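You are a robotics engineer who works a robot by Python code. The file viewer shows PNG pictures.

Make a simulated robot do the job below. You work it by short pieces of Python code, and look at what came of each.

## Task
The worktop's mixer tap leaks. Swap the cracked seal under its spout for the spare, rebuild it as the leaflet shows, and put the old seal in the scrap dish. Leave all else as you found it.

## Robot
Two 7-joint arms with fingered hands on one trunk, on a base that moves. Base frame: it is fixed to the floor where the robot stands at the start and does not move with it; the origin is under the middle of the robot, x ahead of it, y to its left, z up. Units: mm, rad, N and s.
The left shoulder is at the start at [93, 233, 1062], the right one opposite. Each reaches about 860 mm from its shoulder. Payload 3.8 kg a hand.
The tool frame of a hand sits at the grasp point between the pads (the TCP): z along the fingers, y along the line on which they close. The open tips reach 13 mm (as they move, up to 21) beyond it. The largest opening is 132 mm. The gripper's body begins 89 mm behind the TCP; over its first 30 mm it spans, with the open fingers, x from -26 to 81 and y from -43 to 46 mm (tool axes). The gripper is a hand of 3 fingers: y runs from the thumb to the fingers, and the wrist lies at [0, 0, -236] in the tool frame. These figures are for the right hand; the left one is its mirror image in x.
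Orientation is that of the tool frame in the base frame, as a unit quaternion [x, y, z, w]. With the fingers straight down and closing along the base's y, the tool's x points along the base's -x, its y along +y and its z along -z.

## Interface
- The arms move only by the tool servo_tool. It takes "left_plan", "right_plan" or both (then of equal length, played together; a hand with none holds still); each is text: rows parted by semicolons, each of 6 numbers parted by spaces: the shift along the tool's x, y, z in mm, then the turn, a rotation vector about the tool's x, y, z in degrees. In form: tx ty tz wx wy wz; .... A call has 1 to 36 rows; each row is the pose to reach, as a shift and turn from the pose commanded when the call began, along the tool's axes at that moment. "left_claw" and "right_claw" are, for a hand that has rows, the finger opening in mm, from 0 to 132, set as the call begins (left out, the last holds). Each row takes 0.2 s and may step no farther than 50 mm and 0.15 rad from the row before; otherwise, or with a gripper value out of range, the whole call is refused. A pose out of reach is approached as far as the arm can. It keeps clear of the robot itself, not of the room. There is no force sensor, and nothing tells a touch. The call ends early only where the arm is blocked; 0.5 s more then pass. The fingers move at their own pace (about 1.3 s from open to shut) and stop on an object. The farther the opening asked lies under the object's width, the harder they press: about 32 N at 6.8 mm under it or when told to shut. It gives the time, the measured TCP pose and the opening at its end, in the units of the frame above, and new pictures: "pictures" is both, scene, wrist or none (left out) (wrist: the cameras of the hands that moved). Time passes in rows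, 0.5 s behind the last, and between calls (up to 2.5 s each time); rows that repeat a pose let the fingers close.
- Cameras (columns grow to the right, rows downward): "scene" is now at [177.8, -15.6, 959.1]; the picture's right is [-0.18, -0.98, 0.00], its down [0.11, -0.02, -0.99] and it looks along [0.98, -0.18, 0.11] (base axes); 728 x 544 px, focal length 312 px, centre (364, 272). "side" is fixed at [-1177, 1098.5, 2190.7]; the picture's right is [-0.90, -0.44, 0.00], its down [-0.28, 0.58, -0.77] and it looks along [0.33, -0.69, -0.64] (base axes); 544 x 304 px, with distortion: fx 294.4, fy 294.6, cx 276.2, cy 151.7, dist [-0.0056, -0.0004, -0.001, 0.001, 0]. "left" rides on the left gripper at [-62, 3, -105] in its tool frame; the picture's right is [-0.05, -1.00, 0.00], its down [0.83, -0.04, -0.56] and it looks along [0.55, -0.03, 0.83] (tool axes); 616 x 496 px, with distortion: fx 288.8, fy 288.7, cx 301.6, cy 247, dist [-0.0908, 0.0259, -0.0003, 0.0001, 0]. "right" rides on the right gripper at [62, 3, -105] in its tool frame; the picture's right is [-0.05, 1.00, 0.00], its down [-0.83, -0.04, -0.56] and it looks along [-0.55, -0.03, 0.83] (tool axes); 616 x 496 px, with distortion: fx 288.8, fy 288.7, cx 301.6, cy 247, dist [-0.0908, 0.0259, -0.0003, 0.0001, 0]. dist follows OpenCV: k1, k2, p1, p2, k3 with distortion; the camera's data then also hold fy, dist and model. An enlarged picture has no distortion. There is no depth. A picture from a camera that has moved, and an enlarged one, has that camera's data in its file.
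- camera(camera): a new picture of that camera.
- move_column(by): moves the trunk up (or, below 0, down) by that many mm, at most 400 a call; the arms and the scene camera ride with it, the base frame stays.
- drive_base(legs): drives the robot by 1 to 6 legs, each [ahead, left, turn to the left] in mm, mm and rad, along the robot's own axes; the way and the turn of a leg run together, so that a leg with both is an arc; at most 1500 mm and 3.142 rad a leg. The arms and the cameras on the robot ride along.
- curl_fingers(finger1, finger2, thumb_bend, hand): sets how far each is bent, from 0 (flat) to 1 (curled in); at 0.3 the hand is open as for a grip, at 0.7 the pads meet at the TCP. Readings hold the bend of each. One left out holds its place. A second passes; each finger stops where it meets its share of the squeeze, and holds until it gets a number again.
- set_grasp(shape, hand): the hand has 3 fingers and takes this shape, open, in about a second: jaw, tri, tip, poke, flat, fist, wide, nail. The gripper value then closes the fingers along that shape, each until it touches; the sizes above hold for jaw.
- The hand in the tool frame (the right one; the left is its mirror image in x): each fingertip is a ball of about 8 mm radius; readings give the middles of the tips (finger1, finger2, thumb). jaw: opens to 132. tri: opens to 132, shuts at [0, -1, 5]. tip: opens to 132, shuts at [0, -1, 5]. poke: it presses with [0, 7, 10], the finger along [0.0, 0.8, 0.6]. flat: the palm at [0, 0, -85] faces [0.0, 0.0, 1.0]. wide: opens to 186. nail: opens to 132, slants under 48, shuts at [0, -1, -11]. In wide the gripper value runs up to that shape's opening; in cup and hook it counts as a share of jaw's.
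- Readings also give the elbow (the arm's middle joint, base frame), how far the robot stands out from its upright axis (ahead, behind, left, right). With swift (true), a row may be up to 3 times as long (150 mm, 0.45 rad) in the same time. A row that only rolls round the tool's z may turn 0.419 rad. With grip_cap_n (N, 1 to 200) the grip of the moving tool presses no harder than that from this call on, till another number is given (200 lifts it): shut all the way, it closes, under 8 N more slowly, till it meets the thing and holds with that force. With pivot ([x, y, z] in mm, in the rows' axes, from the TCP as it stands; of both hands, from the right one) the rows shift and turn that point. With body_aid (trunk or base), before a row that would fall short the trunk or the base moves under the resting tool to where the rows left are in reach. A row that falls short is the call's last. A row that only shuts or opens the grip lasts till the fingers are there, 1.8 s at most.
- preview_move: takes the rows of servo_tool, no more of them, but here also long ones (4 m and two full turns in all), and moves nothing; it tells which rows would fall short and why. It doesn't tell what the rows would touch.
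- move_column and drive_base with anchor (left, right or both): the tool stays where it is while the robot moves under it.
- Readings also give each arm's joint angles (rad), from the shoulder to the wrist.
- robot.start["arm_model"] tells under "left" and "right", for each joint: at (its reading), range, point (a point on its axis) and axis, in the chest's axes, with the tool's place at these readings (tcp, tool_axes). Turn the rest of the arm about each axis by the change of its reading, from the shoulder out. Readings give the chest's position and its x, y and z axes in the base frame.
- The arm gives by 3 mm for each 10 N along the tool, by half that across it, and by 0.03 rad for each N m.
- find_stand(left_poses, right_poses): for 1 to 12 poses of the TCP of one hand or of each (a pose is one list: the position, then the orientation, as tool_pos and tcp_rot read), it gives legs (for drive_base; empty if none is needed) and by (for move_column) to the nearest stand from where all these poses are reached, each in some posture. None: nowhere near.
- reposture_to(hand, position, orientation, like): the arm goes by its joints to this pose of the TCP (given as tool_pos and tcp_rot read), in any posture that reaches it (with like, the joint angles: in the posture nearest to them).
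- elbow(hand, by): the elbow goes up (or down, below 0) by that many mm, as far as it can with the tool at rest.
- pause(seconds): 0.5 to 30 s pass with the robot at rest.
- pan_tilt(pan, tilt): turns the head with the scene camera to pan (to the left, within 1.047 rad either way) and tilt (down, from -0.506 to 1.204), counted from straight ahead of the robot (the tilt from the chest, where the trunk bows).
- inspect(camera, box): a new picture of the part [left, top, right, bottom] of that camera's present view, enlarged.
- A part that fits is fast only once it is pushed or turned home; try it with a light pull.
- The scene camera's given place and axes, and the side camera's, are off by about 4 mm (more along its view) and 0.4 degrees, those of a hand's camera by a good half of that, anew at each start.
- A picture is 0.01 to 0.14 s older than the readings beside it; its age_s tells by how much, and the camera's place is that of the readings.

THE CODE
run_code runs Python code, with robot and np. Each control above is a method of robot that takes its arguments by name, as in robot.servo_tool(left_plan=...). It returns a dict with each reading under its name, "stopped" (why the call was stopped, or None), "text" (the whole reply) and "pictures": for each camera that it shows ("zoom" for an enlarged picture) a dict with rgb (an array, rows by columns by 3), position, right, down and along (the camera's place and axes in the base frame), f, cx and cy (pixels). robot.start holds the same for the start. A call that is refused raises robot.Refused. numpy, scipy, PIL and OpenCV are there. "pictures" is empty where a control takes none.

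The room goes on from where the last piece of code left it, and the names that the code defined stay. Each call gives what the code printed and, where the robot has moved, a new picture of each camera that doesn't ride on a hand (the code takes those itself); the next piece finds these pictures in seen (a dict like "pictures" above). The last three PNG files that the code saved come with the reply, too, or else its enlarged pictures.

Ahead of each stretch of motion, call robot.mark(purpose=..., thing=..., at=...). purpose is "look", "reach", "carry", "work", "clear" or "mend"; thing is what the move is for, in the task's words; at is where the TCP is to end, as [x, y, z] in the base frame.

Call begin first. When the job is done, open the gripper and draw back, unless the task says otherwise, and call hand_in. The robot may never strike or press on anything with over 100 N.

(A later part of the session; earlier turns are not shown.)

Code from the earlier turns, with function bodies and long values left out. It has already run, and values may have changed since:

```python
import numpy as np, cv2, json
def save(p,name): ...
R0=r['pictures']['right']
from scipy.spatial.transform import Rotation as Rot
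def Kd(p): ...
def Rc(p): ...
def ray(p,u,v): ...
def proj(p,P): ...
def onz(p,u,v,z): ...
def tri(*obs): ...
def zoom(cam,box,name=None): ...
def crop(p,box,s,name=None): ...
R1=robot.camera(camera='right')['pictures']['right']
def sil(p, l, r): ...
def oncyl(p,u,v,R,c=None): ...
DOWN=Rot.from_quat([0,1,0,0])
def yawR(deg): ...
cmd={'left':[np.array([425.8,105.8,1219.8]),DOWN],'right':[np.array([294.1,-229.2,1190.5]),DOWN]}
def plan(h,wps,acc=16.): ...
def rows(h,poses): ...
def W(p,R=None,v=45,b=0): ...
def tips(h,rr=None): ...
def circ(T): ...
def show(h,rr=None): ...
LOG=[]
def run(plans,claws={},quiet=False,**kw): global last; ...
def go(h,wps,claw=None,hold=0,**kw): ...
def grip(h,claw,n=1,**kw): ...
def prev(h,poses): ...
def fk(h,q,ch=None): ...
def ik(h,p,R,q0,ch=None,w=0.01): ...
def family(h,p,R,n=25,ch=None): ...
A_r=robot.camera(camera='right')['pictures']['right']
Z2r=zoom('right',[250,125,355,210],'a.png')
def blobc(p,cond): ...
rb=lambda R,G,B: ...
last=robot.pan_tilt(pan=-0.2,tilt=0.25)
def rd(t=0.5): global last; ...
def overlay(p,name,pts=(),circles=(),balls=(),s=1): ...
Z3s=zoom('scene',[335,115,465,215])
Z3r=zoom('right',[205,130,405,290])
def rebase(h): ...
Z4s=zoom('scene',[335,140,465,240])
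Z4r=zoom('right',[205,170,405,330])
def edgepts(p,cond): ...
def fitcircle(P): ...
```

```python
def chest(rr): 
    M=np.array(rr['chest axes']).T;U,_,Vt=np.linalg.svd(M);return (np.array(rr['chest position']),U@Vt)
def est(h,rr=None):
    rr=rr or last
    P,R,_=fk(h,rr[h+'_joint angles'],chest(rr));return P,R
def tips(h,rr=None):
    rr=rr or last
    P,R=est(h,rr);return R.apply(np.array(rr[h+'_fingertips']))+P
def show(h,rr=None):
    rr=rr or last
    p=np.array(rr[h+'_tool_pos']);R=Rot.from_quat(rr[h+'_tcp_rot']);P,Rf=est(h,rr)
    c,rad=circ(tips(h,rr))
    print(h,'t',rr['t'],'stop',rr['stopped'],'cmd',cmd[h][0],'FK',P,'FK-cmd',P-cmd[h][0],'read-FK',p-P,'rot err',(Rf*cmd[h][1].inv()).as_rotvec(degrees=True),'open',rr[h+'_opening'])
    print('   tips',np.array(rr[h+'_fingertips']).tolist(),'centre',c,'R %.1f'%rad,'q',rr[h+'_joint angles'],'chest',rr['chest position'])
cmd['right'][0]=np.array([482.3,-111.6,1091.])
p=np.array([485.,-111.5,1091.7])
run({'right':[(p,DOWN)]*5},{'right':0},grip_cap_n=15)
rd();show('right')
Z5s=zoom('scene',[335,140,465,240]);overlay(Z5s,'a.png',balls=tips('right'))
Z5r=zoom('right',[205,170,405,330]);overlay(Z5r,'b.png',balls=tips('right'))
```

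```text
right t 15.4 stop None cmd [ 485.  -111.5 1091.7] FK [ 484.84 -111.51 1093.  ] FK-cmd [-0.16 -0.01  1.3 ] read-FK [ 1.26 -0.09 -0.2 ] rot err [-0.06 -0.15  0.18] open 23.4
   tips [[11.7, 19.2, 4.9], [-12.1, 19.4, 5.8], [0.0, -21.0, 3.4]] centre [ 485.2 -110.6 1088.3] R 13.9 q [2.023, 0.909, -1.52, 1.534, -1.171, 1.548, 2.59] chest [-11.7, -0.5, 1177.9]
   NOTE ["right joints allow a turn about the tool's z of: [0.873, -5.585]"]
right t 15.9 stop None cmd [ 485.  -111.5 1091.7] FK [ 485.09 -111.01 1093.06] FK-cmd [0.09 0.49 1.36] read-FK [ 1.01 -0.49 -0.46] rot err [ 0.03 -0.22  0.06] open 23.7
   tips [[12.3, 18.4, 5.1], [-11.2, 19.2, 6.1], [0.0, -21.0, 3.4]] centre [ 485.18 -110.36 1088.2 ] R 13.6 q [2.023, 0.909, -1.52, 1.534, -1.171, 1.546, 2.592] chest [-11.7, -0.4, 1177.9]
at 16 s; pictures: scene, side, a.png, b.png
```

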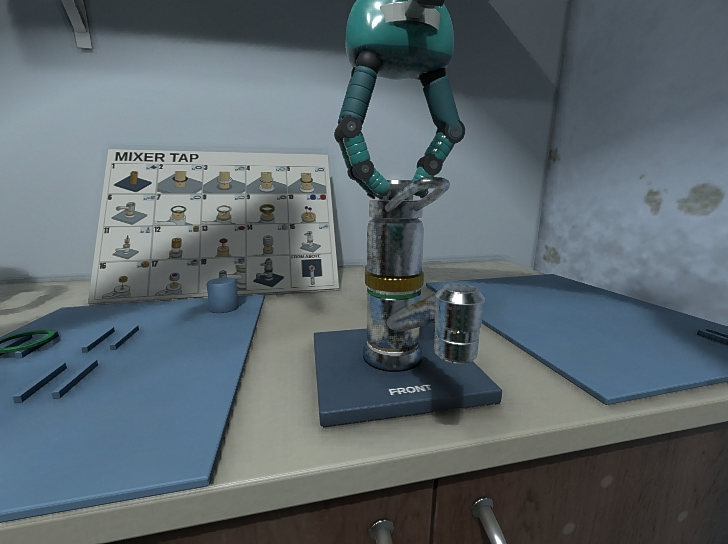

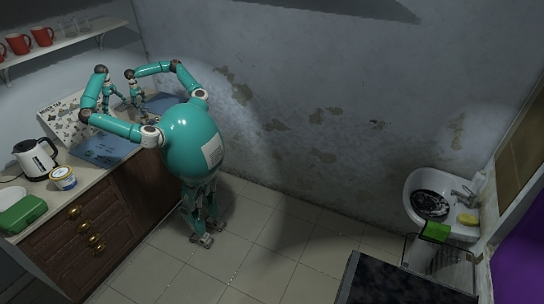

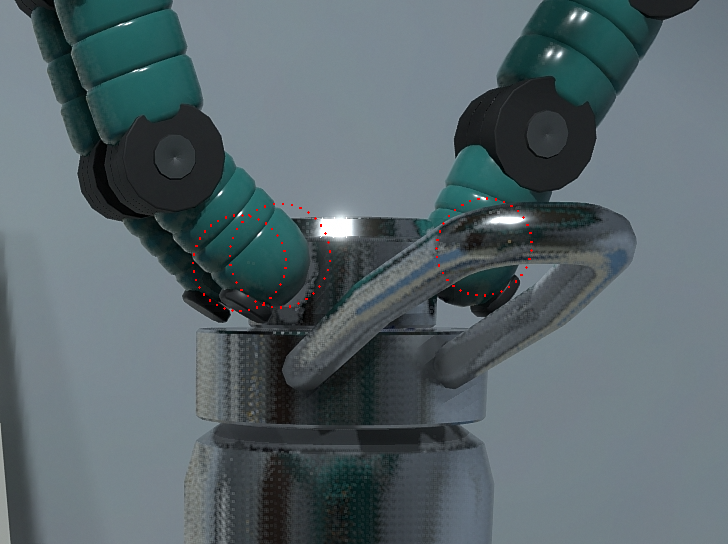

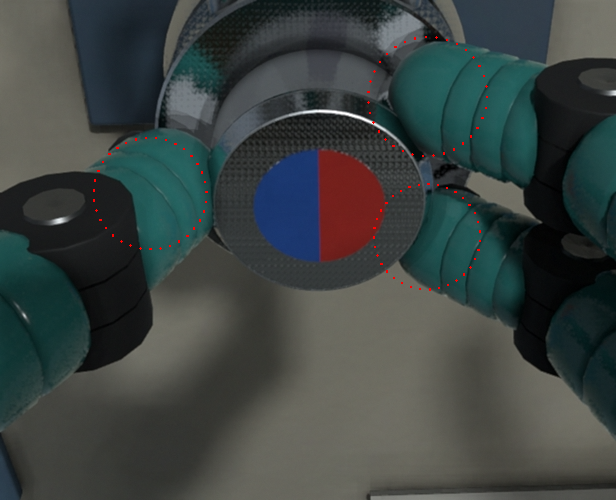

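```python
AXR=np.array([485.2,-110.5])
REC={}
def record(name,h):
    P,R=est(h);c,rad=circ(tips(h));REC[name]=dict(h=h,cmd=cmd[h][0].copy(),R=cmd[h][1],fk=P,tips=np.array(last[h+'_fingertips']),c=c,rad=rad,opening=last[h+'_opening'])
record('cap_on','right')
robot.mark(purpose='work',thing='cap of the tap',at=[485,-111.5,1112])
go('right',[W((485,-111.5,1112),v=5)])
Z6s=zoom('scene',[335,125,465,225],'a.png')
Z6r=zoom('right',[205,170,405,330],'b.png')
```

```text
right t 17.1 stop None cmd [ 485.  -111.5 1112. ] FK [ 485.57 -112.69 1111.35] FK-cmd [ 0.57 -1.19 -0.65] read-FK [-1.17  0.79 -0.35] rot err [-0.09 -0.1  -0.04] open 23.4
   tips [[12.3, 18.4, 5.1], [-11.5, 19.8, 5.3], [0.0, -21.0, 3.4]] centre [ 486.26 -111.87 1106.74] R 13.8 q [2.047, 0.909, -1.508, 1.504, -1.152, 1.585, 2.578] chest [-11.7, -0.5, 1178.0]
   NOTE ["right joints allow a turn about the tool's z of: [0.524, -5.585]"]
at 17 s; pictures: scene, side, a.png, b.png
```

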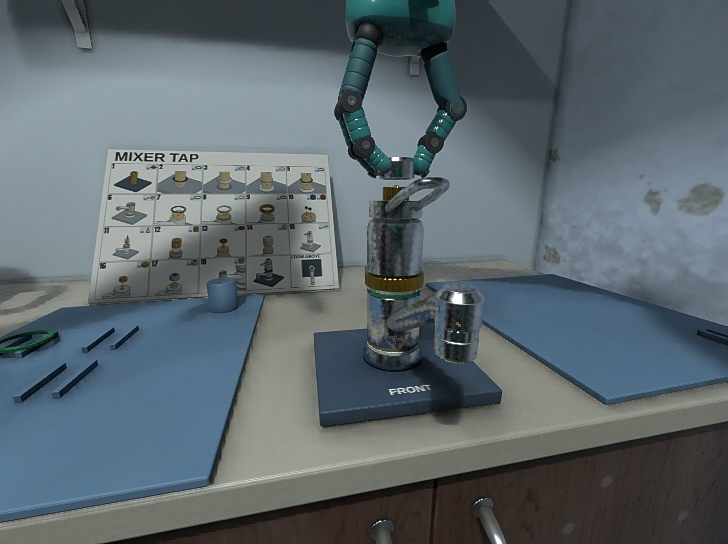

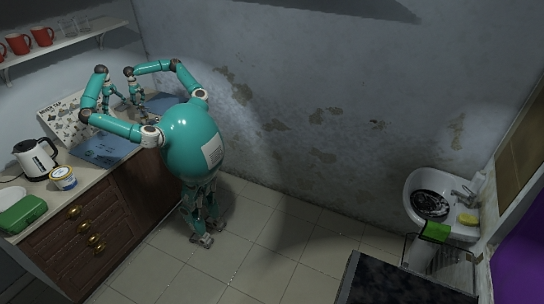

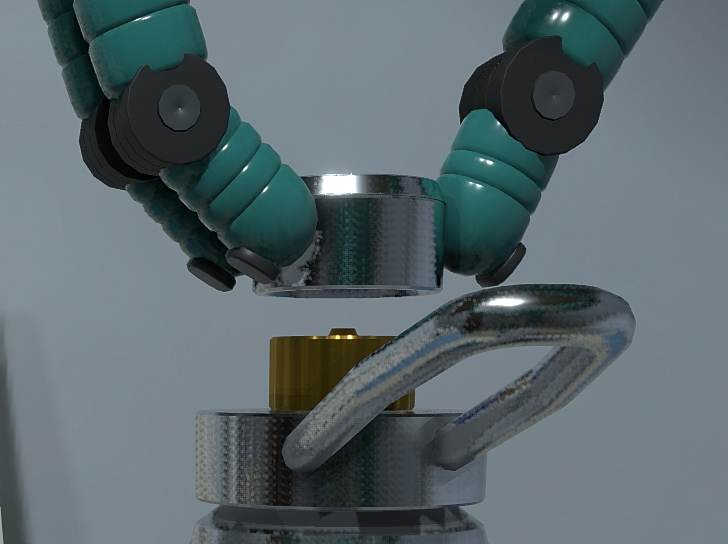

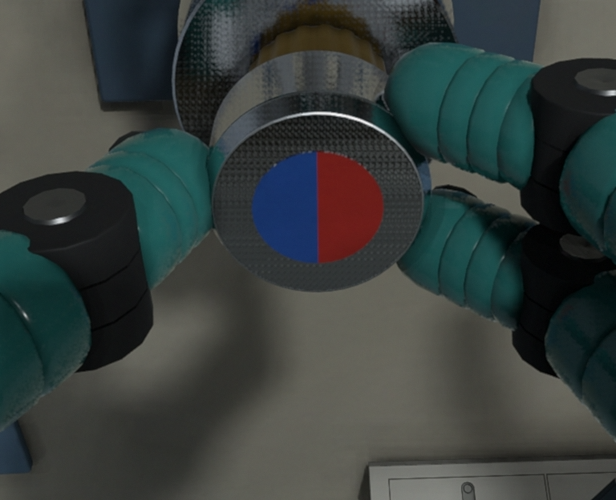

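```python
Z7s=zoom('scene',[648,305,728,365],'a.png')
Z7b=zoom('scene',[570,365,650,425],'b.png')
print(tri((R0,262,234),(R1,272,189),(A_r,143,40)))
print(tri((R0,294,409),(R1,296,353),(A_r,220,297)))
print(onz(Z7s,450,260,912),onz(Z7s,728,330,912))
crop(R0,(40,260,130,330),6,'c.png')
```

```text
(array([ 388.6, -275.8,  906.1]), [0.7, 0.6, 0.7])
(array([ 764.4, -266.1,  908. ]), [0.5, 1.2, 1.2])
[ 469.42 -499.46  912.  ] [ 446.04 -509.85  912.  ]
at 17 s; pictures: a.png, b.png, c.png
```

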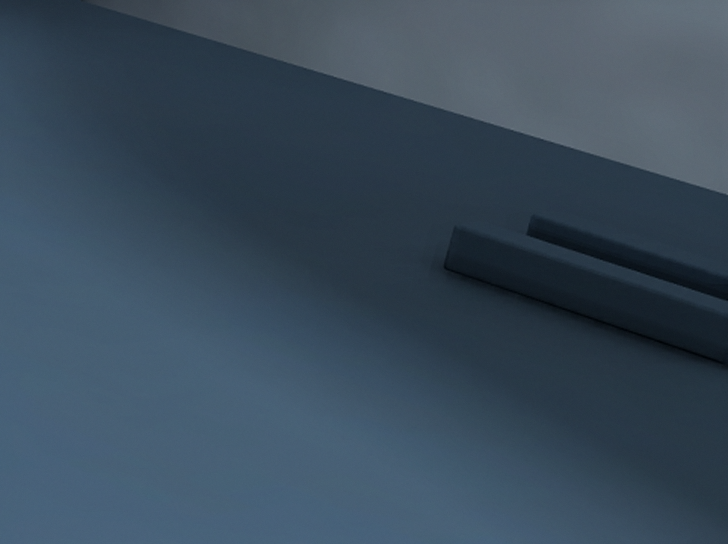

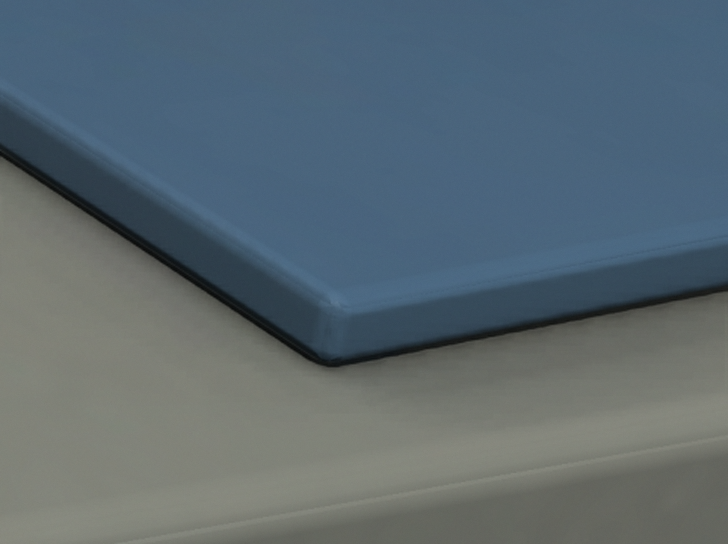

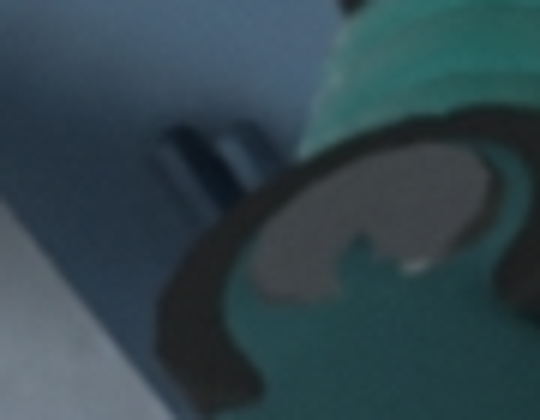

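```python
robot.mark(purpose='carry',thing='cap of the tap',at=[418,-410,924])
go('right',[W((485,-111.5,1135),v=20,b=20),W((470,-230,1125),b=60),W((418,-410,990),b=50),W((418,-410,927),v=20)])
def zat(cam,P,half=50,name=None,asp=0.75,dz=0):
    p=robot.camera(camera=cam)['pictures'][cam];u,v=proj(p,np.array(P,float)+[0,0,dz])[0];H,Wd=p['rgb'].shape[:2]
    hh=half*H/Wd;u=np.clip(u,half,Wd-half);v=np.clip(v,hh,H-hh)
    return zoom(cam,[u-half,v-hh,u+half,v+hh],name)
Z8s=zat('scene',(418,-410,918),50,'a.png')
Z8r=zoom('right',[205,170,405,330],'b.png')
```

```text
right t 20.0 stop None cmd [ 418. -410.  927.] FK [ 419.29 -409.51  926.7 ] FK-cmd [ 1.29  0.49 -0.3 ] read-FK [-0.09  1.01  0.2 ] rot err [-0.08 -0.15  0.08] open 23.3
   tips [[11.8, 17.1, 4.7], [-11.5, 19.8, 5.3], [0.0, -21.0, 3.4]] centre [ 421.23 -409.04  922.22] R 13.6 q [1.625, 1.59, -1.698, 1.833, -1.396, 1.206, 2.096] chest [-11.6, -0.5, 1177.8]
   NOTE ["right joints allow a turn about the tool's z of: [0.873, -5.061]"]
at 20 s; pictures: scene, side, a.png, b.png
```

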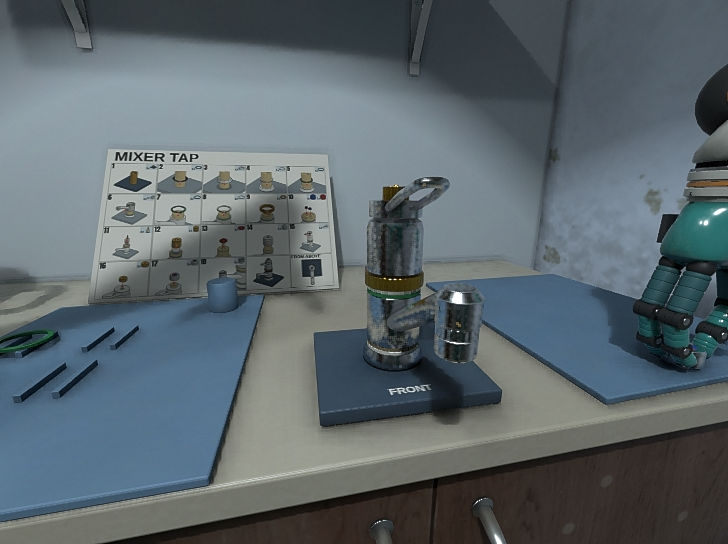

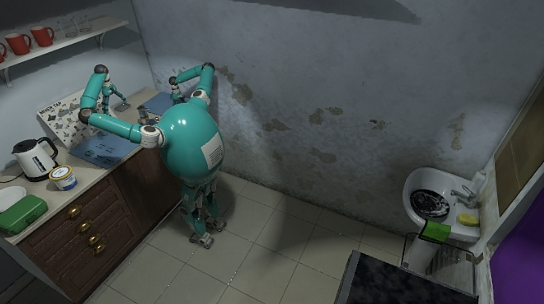

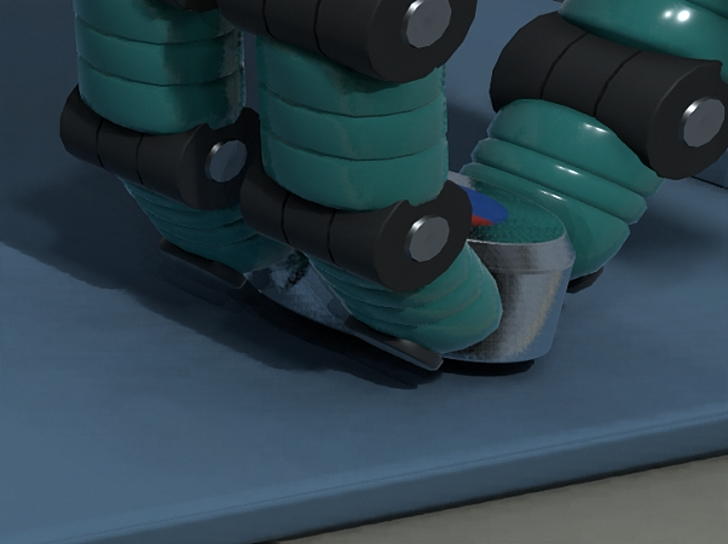

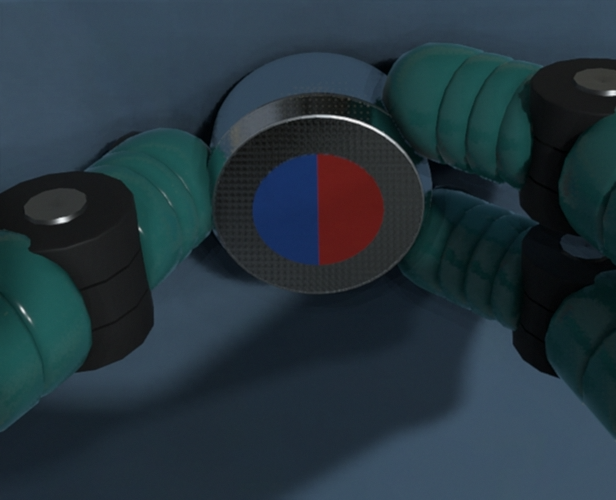

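```python
go('right',[W((418,-410,923.5),v=3)])
Z9s=zat('scene',(418,-410,918),50,'a.png')
record('cap_off','right')
robot.mark(purpose='clear',thing='cap of the tap',at=[418,-410,960])
grip('right',46)
Z9r=zoom('right',[205,170,405,330],'b.png')
```

```text
right t 20.6 stop None cmd [ 418.  -410.   923.5] FK [ 418.68 -409.94  923.12] FK-cmd [ 0.68  0.06 -0.38] read-FK [0.42 0.24 0.08] rot err [-0.11 -0.07  0.13] open 23.3
   tips [[11.8, 17.1, 4.7], [-11.5, 19.8, 5.3], [0.0, -21.0, 3.4]] centre [ 420.62 -409.46  918.64] R 13.6 q [1.618, 1.588, -1.7, 1.833, -1.4, 1.199, 2.096] chest [-11.5, -0.5, 1177.8]
   NOTE ["right joints allow a turn about the tool's z of: [0.873, -5.061]"]
right t 21.7 stop None cmd [ 418.  -410.   923.5] FK [ 418.51 -410.73  923.38] FK-cmd [ 0.51 -0.73 -0.12] read-FK [ 0.49  1.03 -0.18] rot err [-0.12 -0.11  0.02] open 44.2
   tips [[11.7, 31.5, 6.1], [-12.4, 30.8, 6.4], [0.4, -31.9, 4.3]] centre [ 417.99 -409.95  917.76] R 24.7 q [1.618, 1.59, -1.7, 1.833, -1.4, 1.199, 2.096] chest [-11.5, -0.5, 1177.8]
   NOTE ["right joints allow a turn about the tool's z of: [0.873, -5.061]"]
at 22 s; pictures: scene, side, a.png, b.png
```

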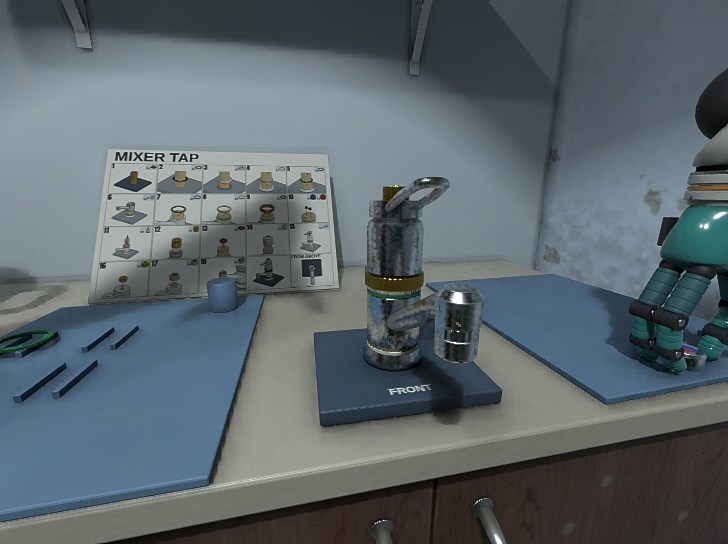

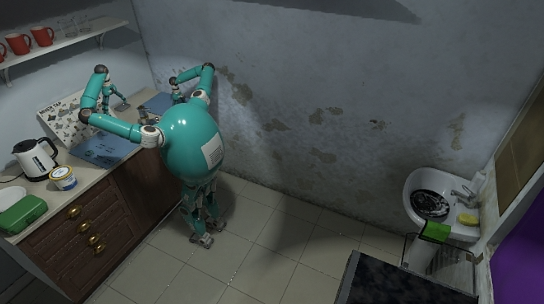

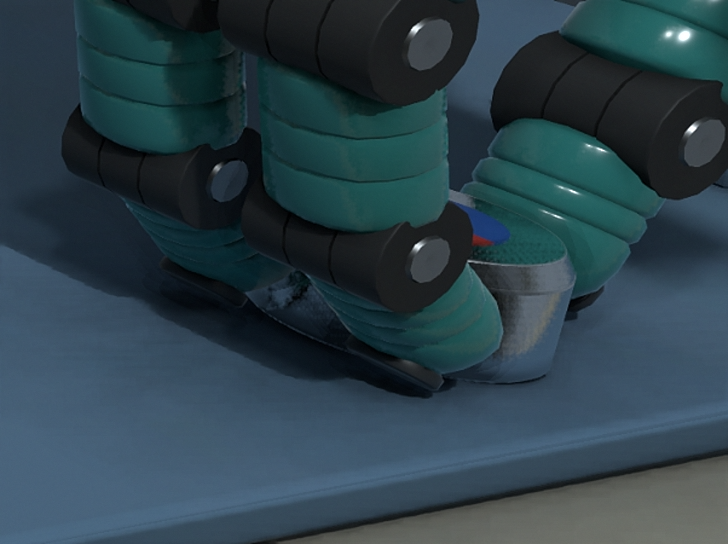

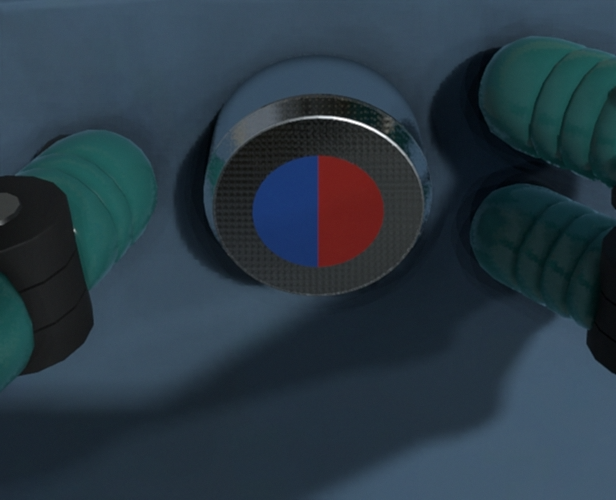

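```python
MAT=907.2
def close_at(h,target,force,n=4,gain=0.8,claw=0):
    e=est(h)[0]-np.array(target,float);p=cmd[h][0]-gain*e
    return run({h:[(p,cmd[h][1])]*n},{h:claw},grip_cap_n=force)
_run=run
def run(plans,claws={},quiet=False,**kw):
    global last
    N=max(len(v) for v in plans.values());args={}
    for h,ps in plans.items():
        ps=list(ps)+[ps[-1]]*(N-len(ps));plans[h]=ps;args[h+'_plan']=rows(h,ps)
        if claws.get(h) is not None: args[h+'_claw']=claws[h]
    rr=robot.servo_tool(**args,**kw);last=rr
    for h,ps in plans.items():
        cmd[h]=[np.array(ps[-1][0],float).copy(),ps[-1][1]]
        if not quiet: show(h,rr)
    LOG.append(rr)
    extra=[l for l in rr['text'].split('\n') if not any(l.startswith(k) for k in('t:','left_','right_','trunk travel','robot x','stands out','chest','head pan','right joints allow','left joints allow'))]
    if extra: print('   NOTE',extra)
    return rr
robot.mark(purpose='reach',thing='brass nut on the lever',at=[485.2,-112,1092])
T=(485.2,-112,1092.2)
go('right',[W((418,-410,985),v=35,b=45),W((470,-230,1135),b=60),W((485.2,-112,1135),b=25),W((485.2,-112,1092.2),v=12)],claw=40)
Za=zoom('scene',[335,140,465,240],'a.png')
Zb=zoom('right',[205,170,405,330],'b.png')
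```

```text
right t 25.0 stop None cmd [ 485.2 -112.  1092.2] FK [ 484.7  -112.78 1092.84] FK-cmd [-0.5  -0.78  0.64] read-FK [-1.3   0.48 -0.64] rot err [-0.03 -0.2   0.08] open 40.3
   tips [[12.1, 27.6, 4.8], [-12.0, 28.1, 4.9], [0.2, -29.2, 3.5]] centre [ 485.23 -112.19 1088.43] R 21.8 q [2.021, 0.913, -1.518, 1.538, -1.173, 1.548, 2.592] chest [-11.6, -0.6, 1177.9]
at 25 s; pictures: scene, side, a.png, b.png
```

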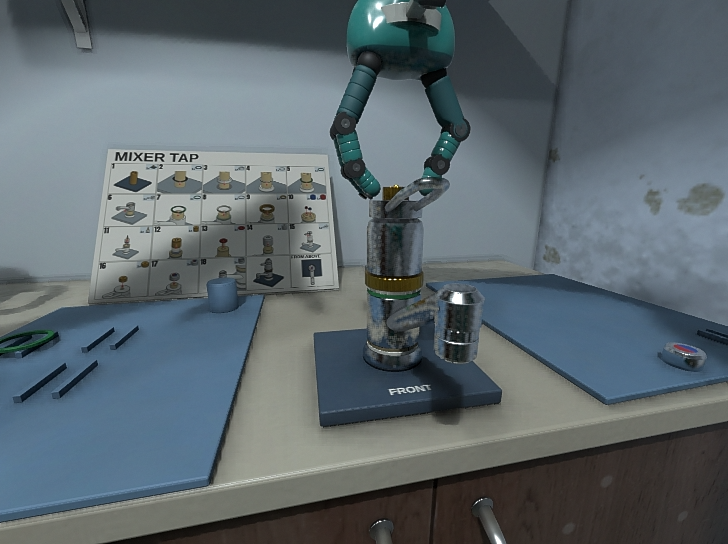

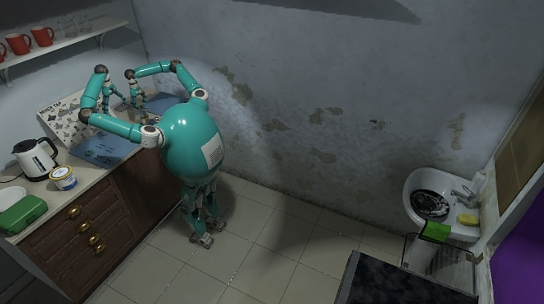

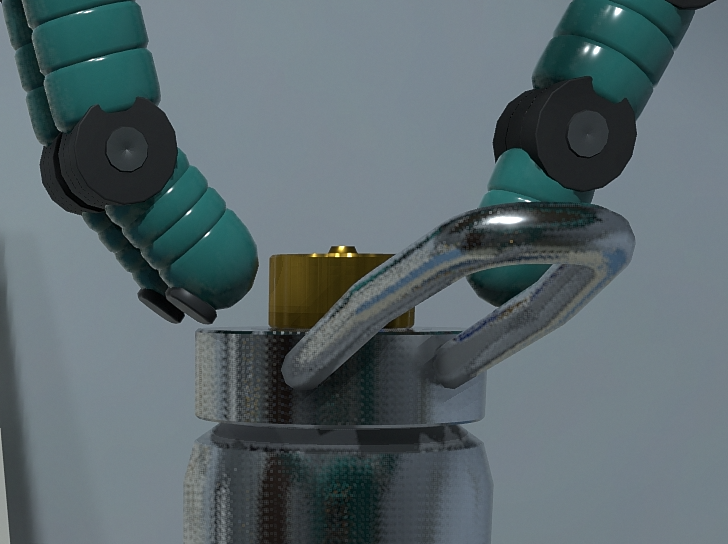

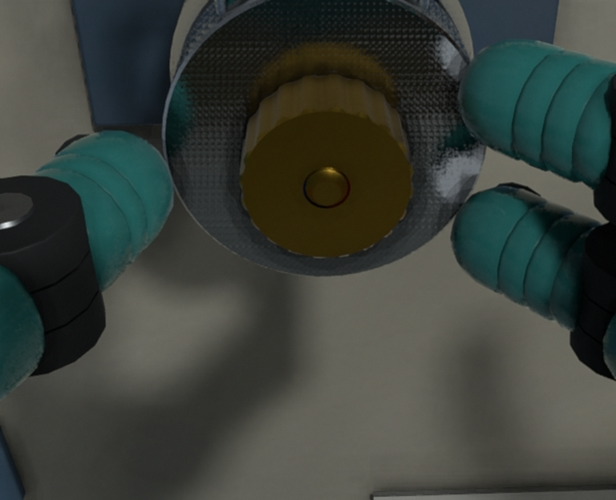

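```python
close_at('right',(485.2,-112,1092.5),12)
record('nut_on','right')
REC['nut_on']['img']=zoom('right',[205,170,405,330],'b.png');REC['nut_on']['scene']=zoom('scene',[335,140,465,240])
robot.mark(purpose='work',thing='brass nut on the lever',at=[485.2,-112,1099])
go('right',[W(cmd['right'][0]+[0,0,6],v=3)])
Za=zoom('scene',[335,140,465,240],'a.png')
Zb=zoom('right',[205,170,405,330],'c.png')
```

```text
right t 27.4 stop None cmd [ 485.6  -111.37 1091.93] FK [ 484.55 -112.48 1091.81] FK-cmd [-1.05 -1.11 -0.12] read-FK [-1.35  0.38 -0.01] rot err [ 0.04 -0.14  0.1 ] open 18.3
   tips [[11.6, 14.6, 4.7], [-11.7, 16.0, 5.8], [1.1, -17.9, 3.1]] centre [ 485.49 -111.78 1087.28] R 10.7 q [2.019, 0.913, -1.518, 1.539, -1.173, 1.546, 2.592] chest [-11.6, -0.5, 1177.9]
right t 28.3 stop None cmd [ 485.6  -111.37 1097.93] FK [ 485.71 -111.02 1099.38] FK-cmd [0.11 0.35 1.45] read-FK [-0.31 -0.38 -0.08] rot err [-0.01 -0.31  0.11] open 14.9
   tips [[12.2, 11.9, 4.0], [-11.6, 11.4, 3.6], [-0.3, -11.9, 2.2]] centre [ 485.24 -108.15 1096.11] R 6.8 q [2.028, 0.908, -1.513, 1.524, -1.168, 1.559, 2.587] chest [-11.8, -0.2, 1178.2]
at 28 s; pictures: scene, side, b.png, a.png, c.png
```

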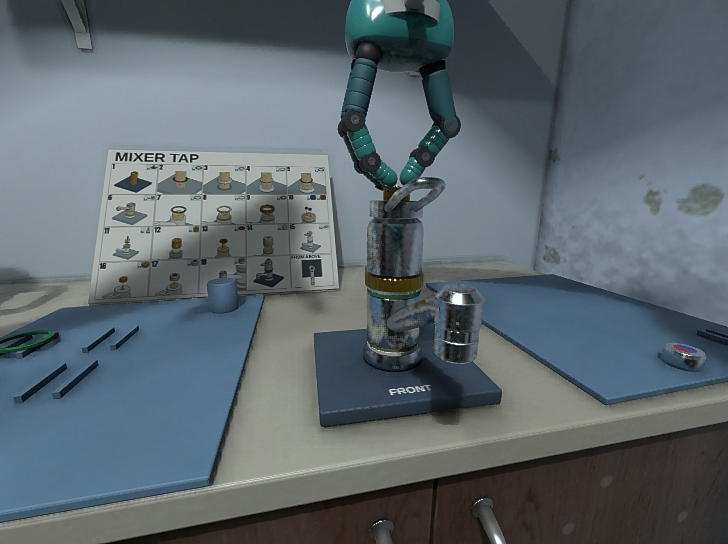

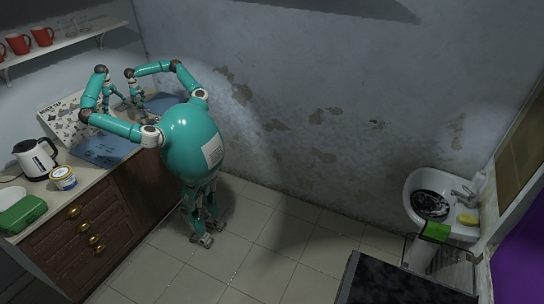

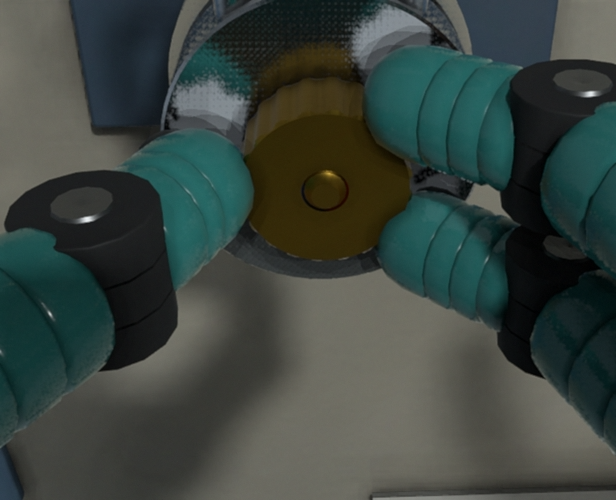

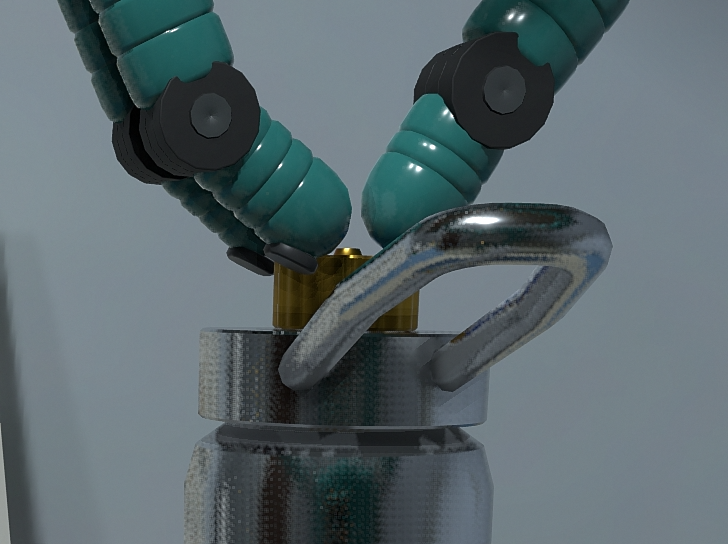

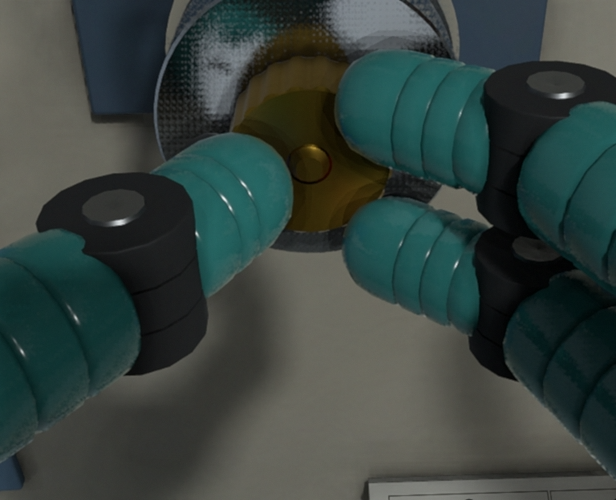

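```python
save(REC['nut_on']['scene'],'a.png')
Za=zoom('scene',[365,165,435,218],'b.png')
Zl=zoom('left',[520,50,616,130],'c.png')
```

```text
at 28 s; pictures: a.png, b.png, c.png
```

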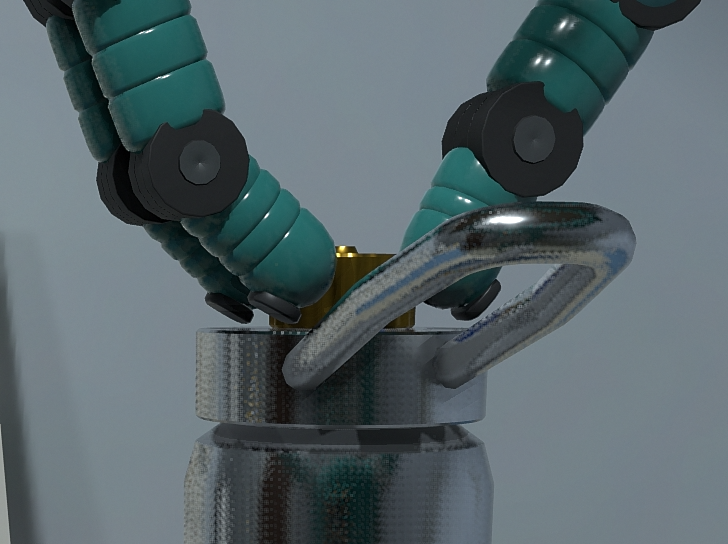

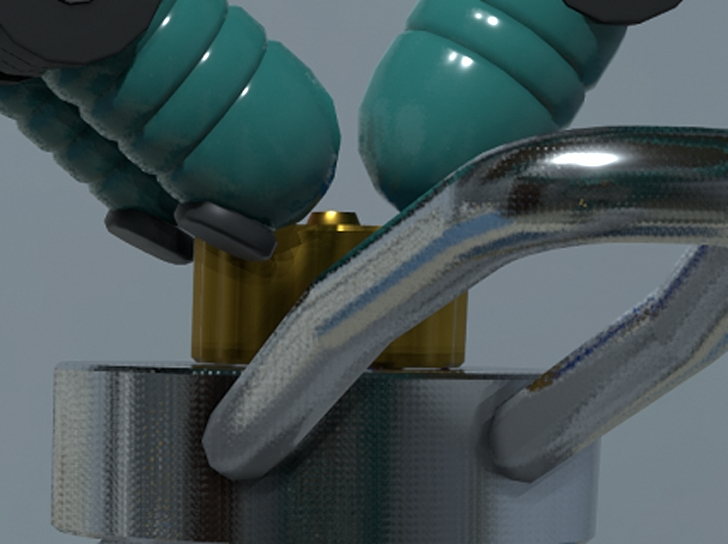

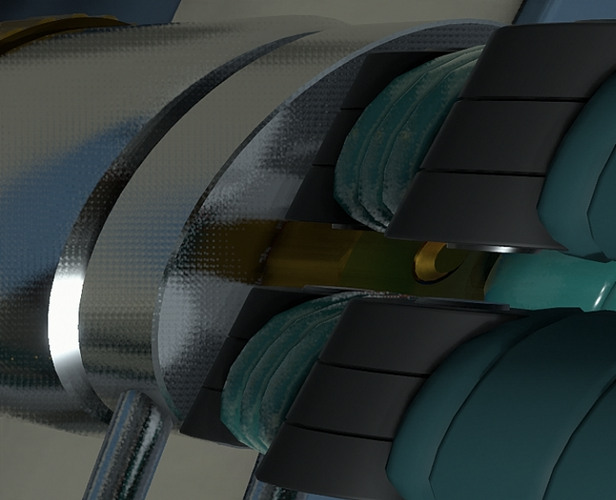

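```python
robot.mark(purpose='mend',thing='brass nut on the lever',at=[485.3,-112,1090.6])
p0=cmd['right'][0].copy();p1=np.array([485.6,-111.7,1090.3])
run({'right':[(p0,DOWN)]*3+[(p0+(p1-p0)*t,DOWN) for t in (0.3,0.7,1)]},{'right':34})
Za=zoom('scene',[355,160,445,228],'a.png')
Zb=zoom('right',[205,170,405,330],'b.png')
```

```text
right t 30.4 stop None cmd [ 485.6 -111.7 1090.3] FK [ 484.84 -111.45 1089.45] FK-cmd [-0.76  0.25 -0.85] read-FK [ 1.56  0.05 -0.55] rot err [-0.04 -0.11  0.11] open 33.7
   tips [[12.2, 24.6, 5.2], [-12.6, 25.9, 4.9], [0.4, -26.3, 3.4]] centre [ 486.32 -110.5  1084.94] R 19.3 q [2.016, 0.908, -1.52, 1.536, -1.176, 1.543, 2.592] chest [-12.2, -0.4, 1178.0]
at 30 s; pictures: scene, side, a.png, b.png
```

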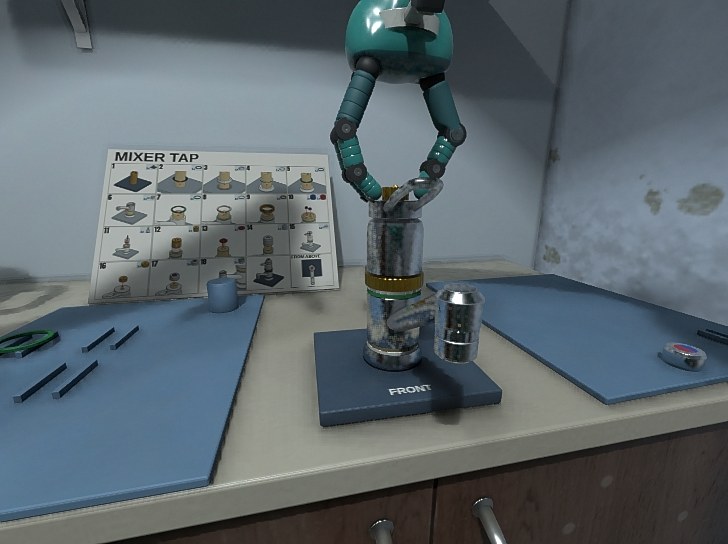

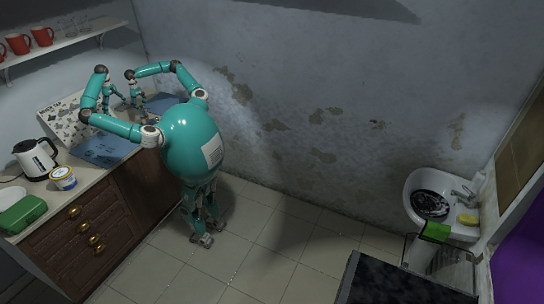

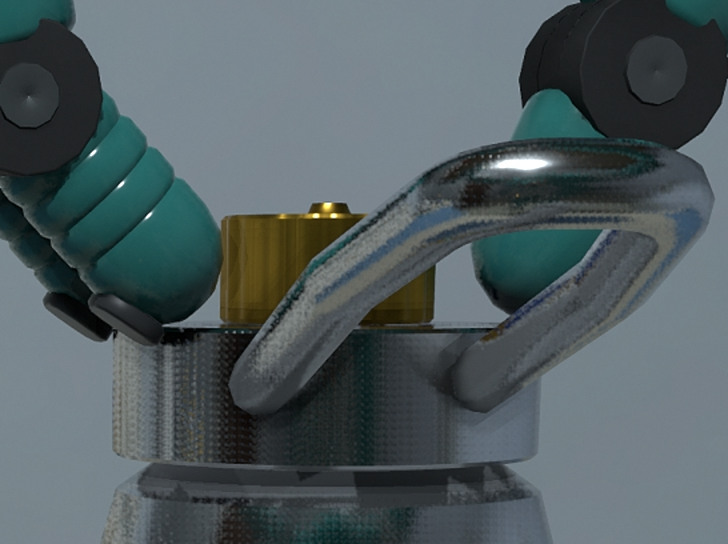

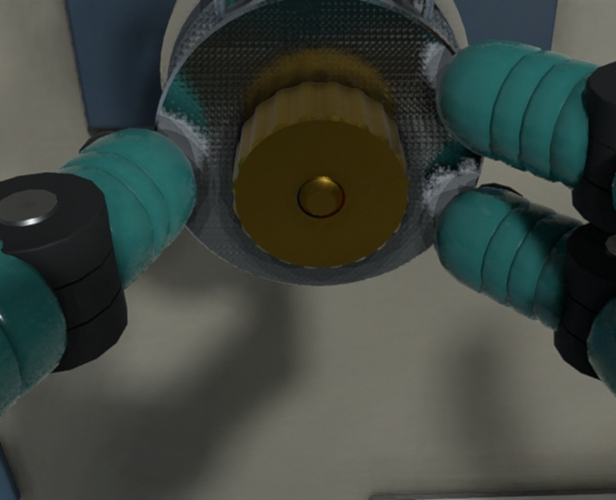

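```python
p0=cmd['right'][0].copy();p1=np.array([485.9,-111.9,1091.6])
run({'right':[(p1,DOWN)]*5},{'right':0},grip_cap_n=8)
Za=zoom('scene',[355,160,445,228],'a.png')
Zb=zoom('right',[205,170,405,330],'b.png')
```

```text
right t 31.5 stop None cmd [ 485.9 -111.9 1091.6] FK [ 484.27 -111.98 1090.31] FK-cmd [-1.63 -0.08 -1.29] read-FK [ 1.83 -0.62  0.79] rot err [-0.01 -0.08  0.1 ] open 27.5
   tips [[12.4, 22.9, 5.1], [-12.8, 24.5, 4.9], [0.1, -20.2, 3.6]] centre [ 485.75 -108.43 1085.77] R 15.8 q [2.016, 0.911, -1.518, 1.538, -1.175, 1.545, 2.592] chest [-12.2, -0.2, 1178.0]
at 32 s; pictures: scene, side, a.png, b.png
```

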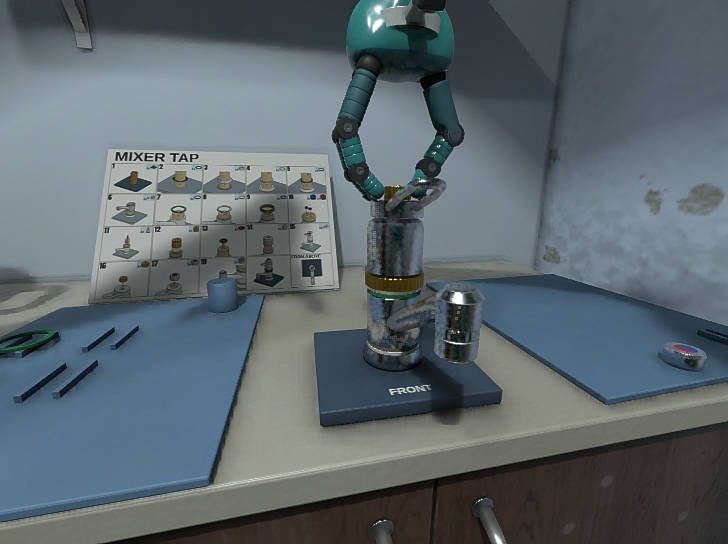

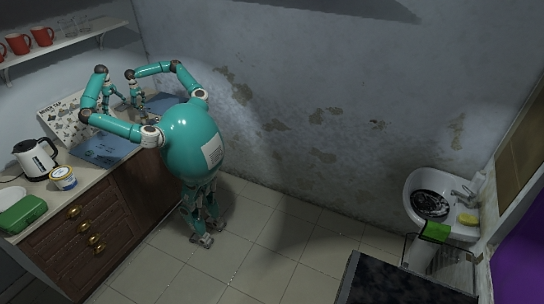

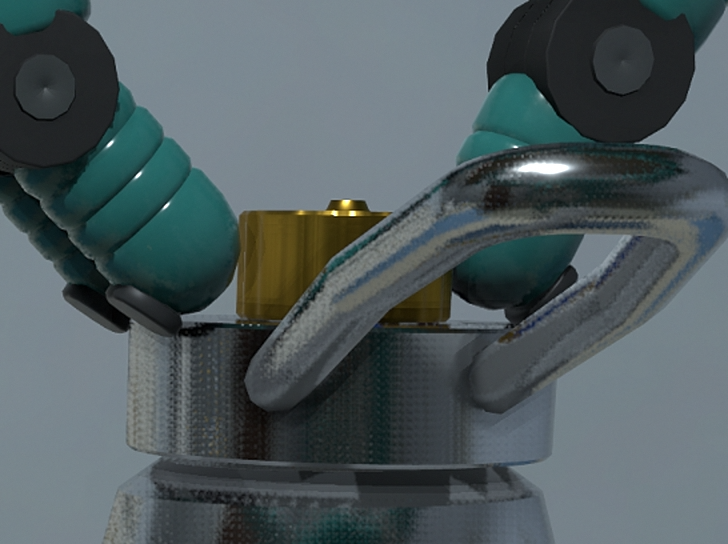

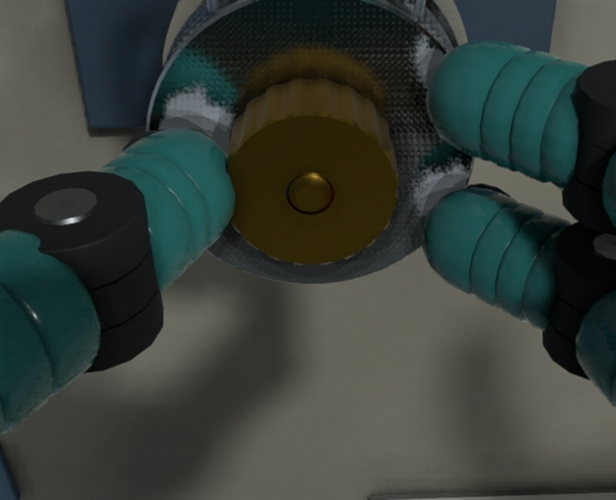

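```python
p1=np.array([486.3,-111.9,1092.6])
run({'right':[(p1,DOWN)]*3},{'right':33})
Za=zoom('scene',[355,160,445,228],'a.png')
Zb=zoom('right',[205,170,405,330],'b.png')
```

```text
right t 32.4 stop None cmd [ 486.3 -111.9 1092.6] FK [ 485.02 -112.91 1091.78] FK-cmd [-1.28 -1.01 -0.82] read-FK [0.58 1.11 0.02] rot err [-0.07 -0.16  0.15] open 32.8
   tips [[11.5, 24.8, 5.5], [-12.5, 25.1, 6.7], [0.5, -26.7, 4.8]] centre [ 485.84 -112.41 1086.1 ] R 19.2 q [2.018, 0.911, -1.518, 1.534, -1.175, 1.548, 2.588] chest [-12.3, -0.4, 1178.0]
at 32 s; pictures: scene, side, a.png, b.png
```

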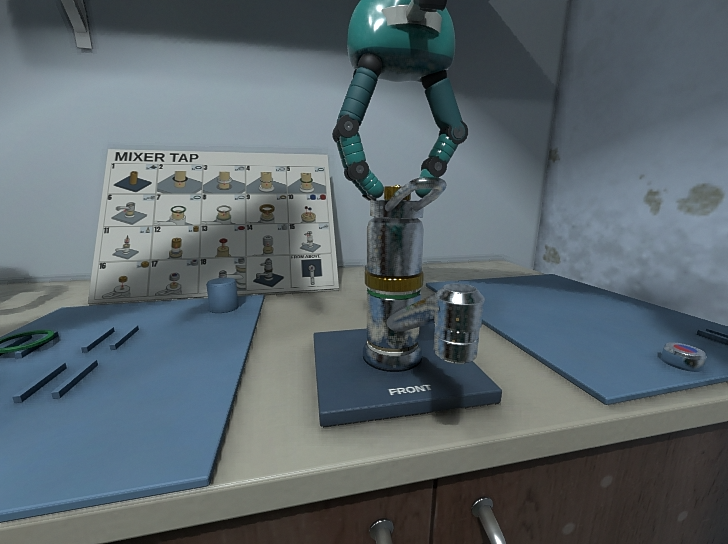

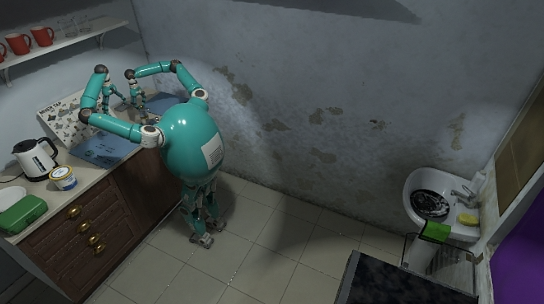

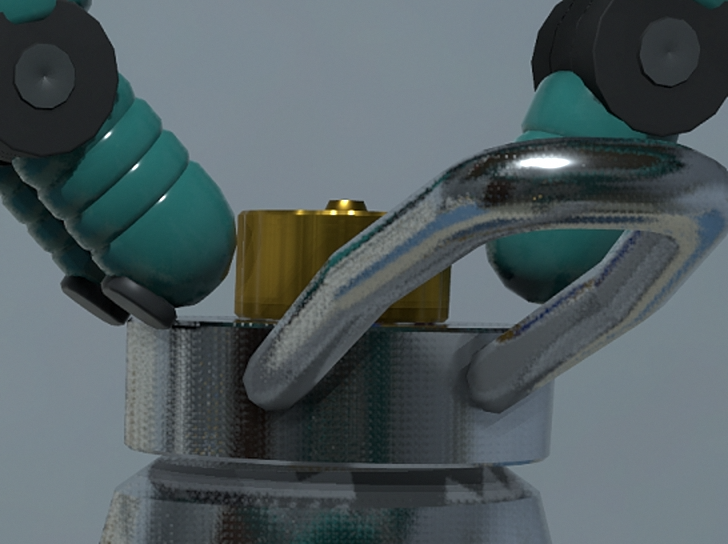

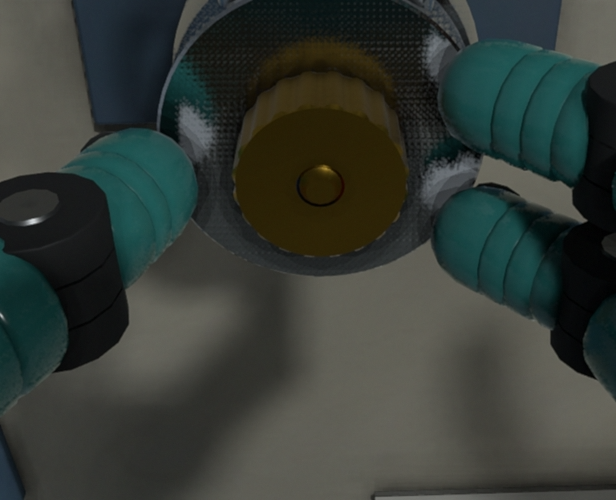

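```python
p1=np.array([486.3,-111.5,1093.6])
run({'right':[(p1,DOWN)]*3},{'right':39})
Za=zoom('scene',[355,160,445,228],'a.png')
Zb=zoom('right',[205,170,405,330],'b.png')
Zc=zoom('scene',[345,205,455,305],'c.png')
```

```text
right t 33.1 stop None cmd [ 486.3 -111.5 1093.6] FK [ 485.47 -112.36 1092.51] FK-cmd [-0.83 -0.86 -1.09] read-FK [ 1.03  0.86 -0.61] rot err [-0.09 -0.18  0.14] open 38.3
   tips [[12.8, 27.1, 5.4], [-13.0, 28.1, 6.2], [-0.4, -28.5, 3.3]] centre [ 486.61 -111.32 1087.53] R 21.5 q [2.019, 0.909, -1.517, 1.531, -1.175, 1.55, 2.588] chest [-12.2, -0.4, 1178.0]
at 33 s; pictures: scene, side, a.png, b.png, c.png
```

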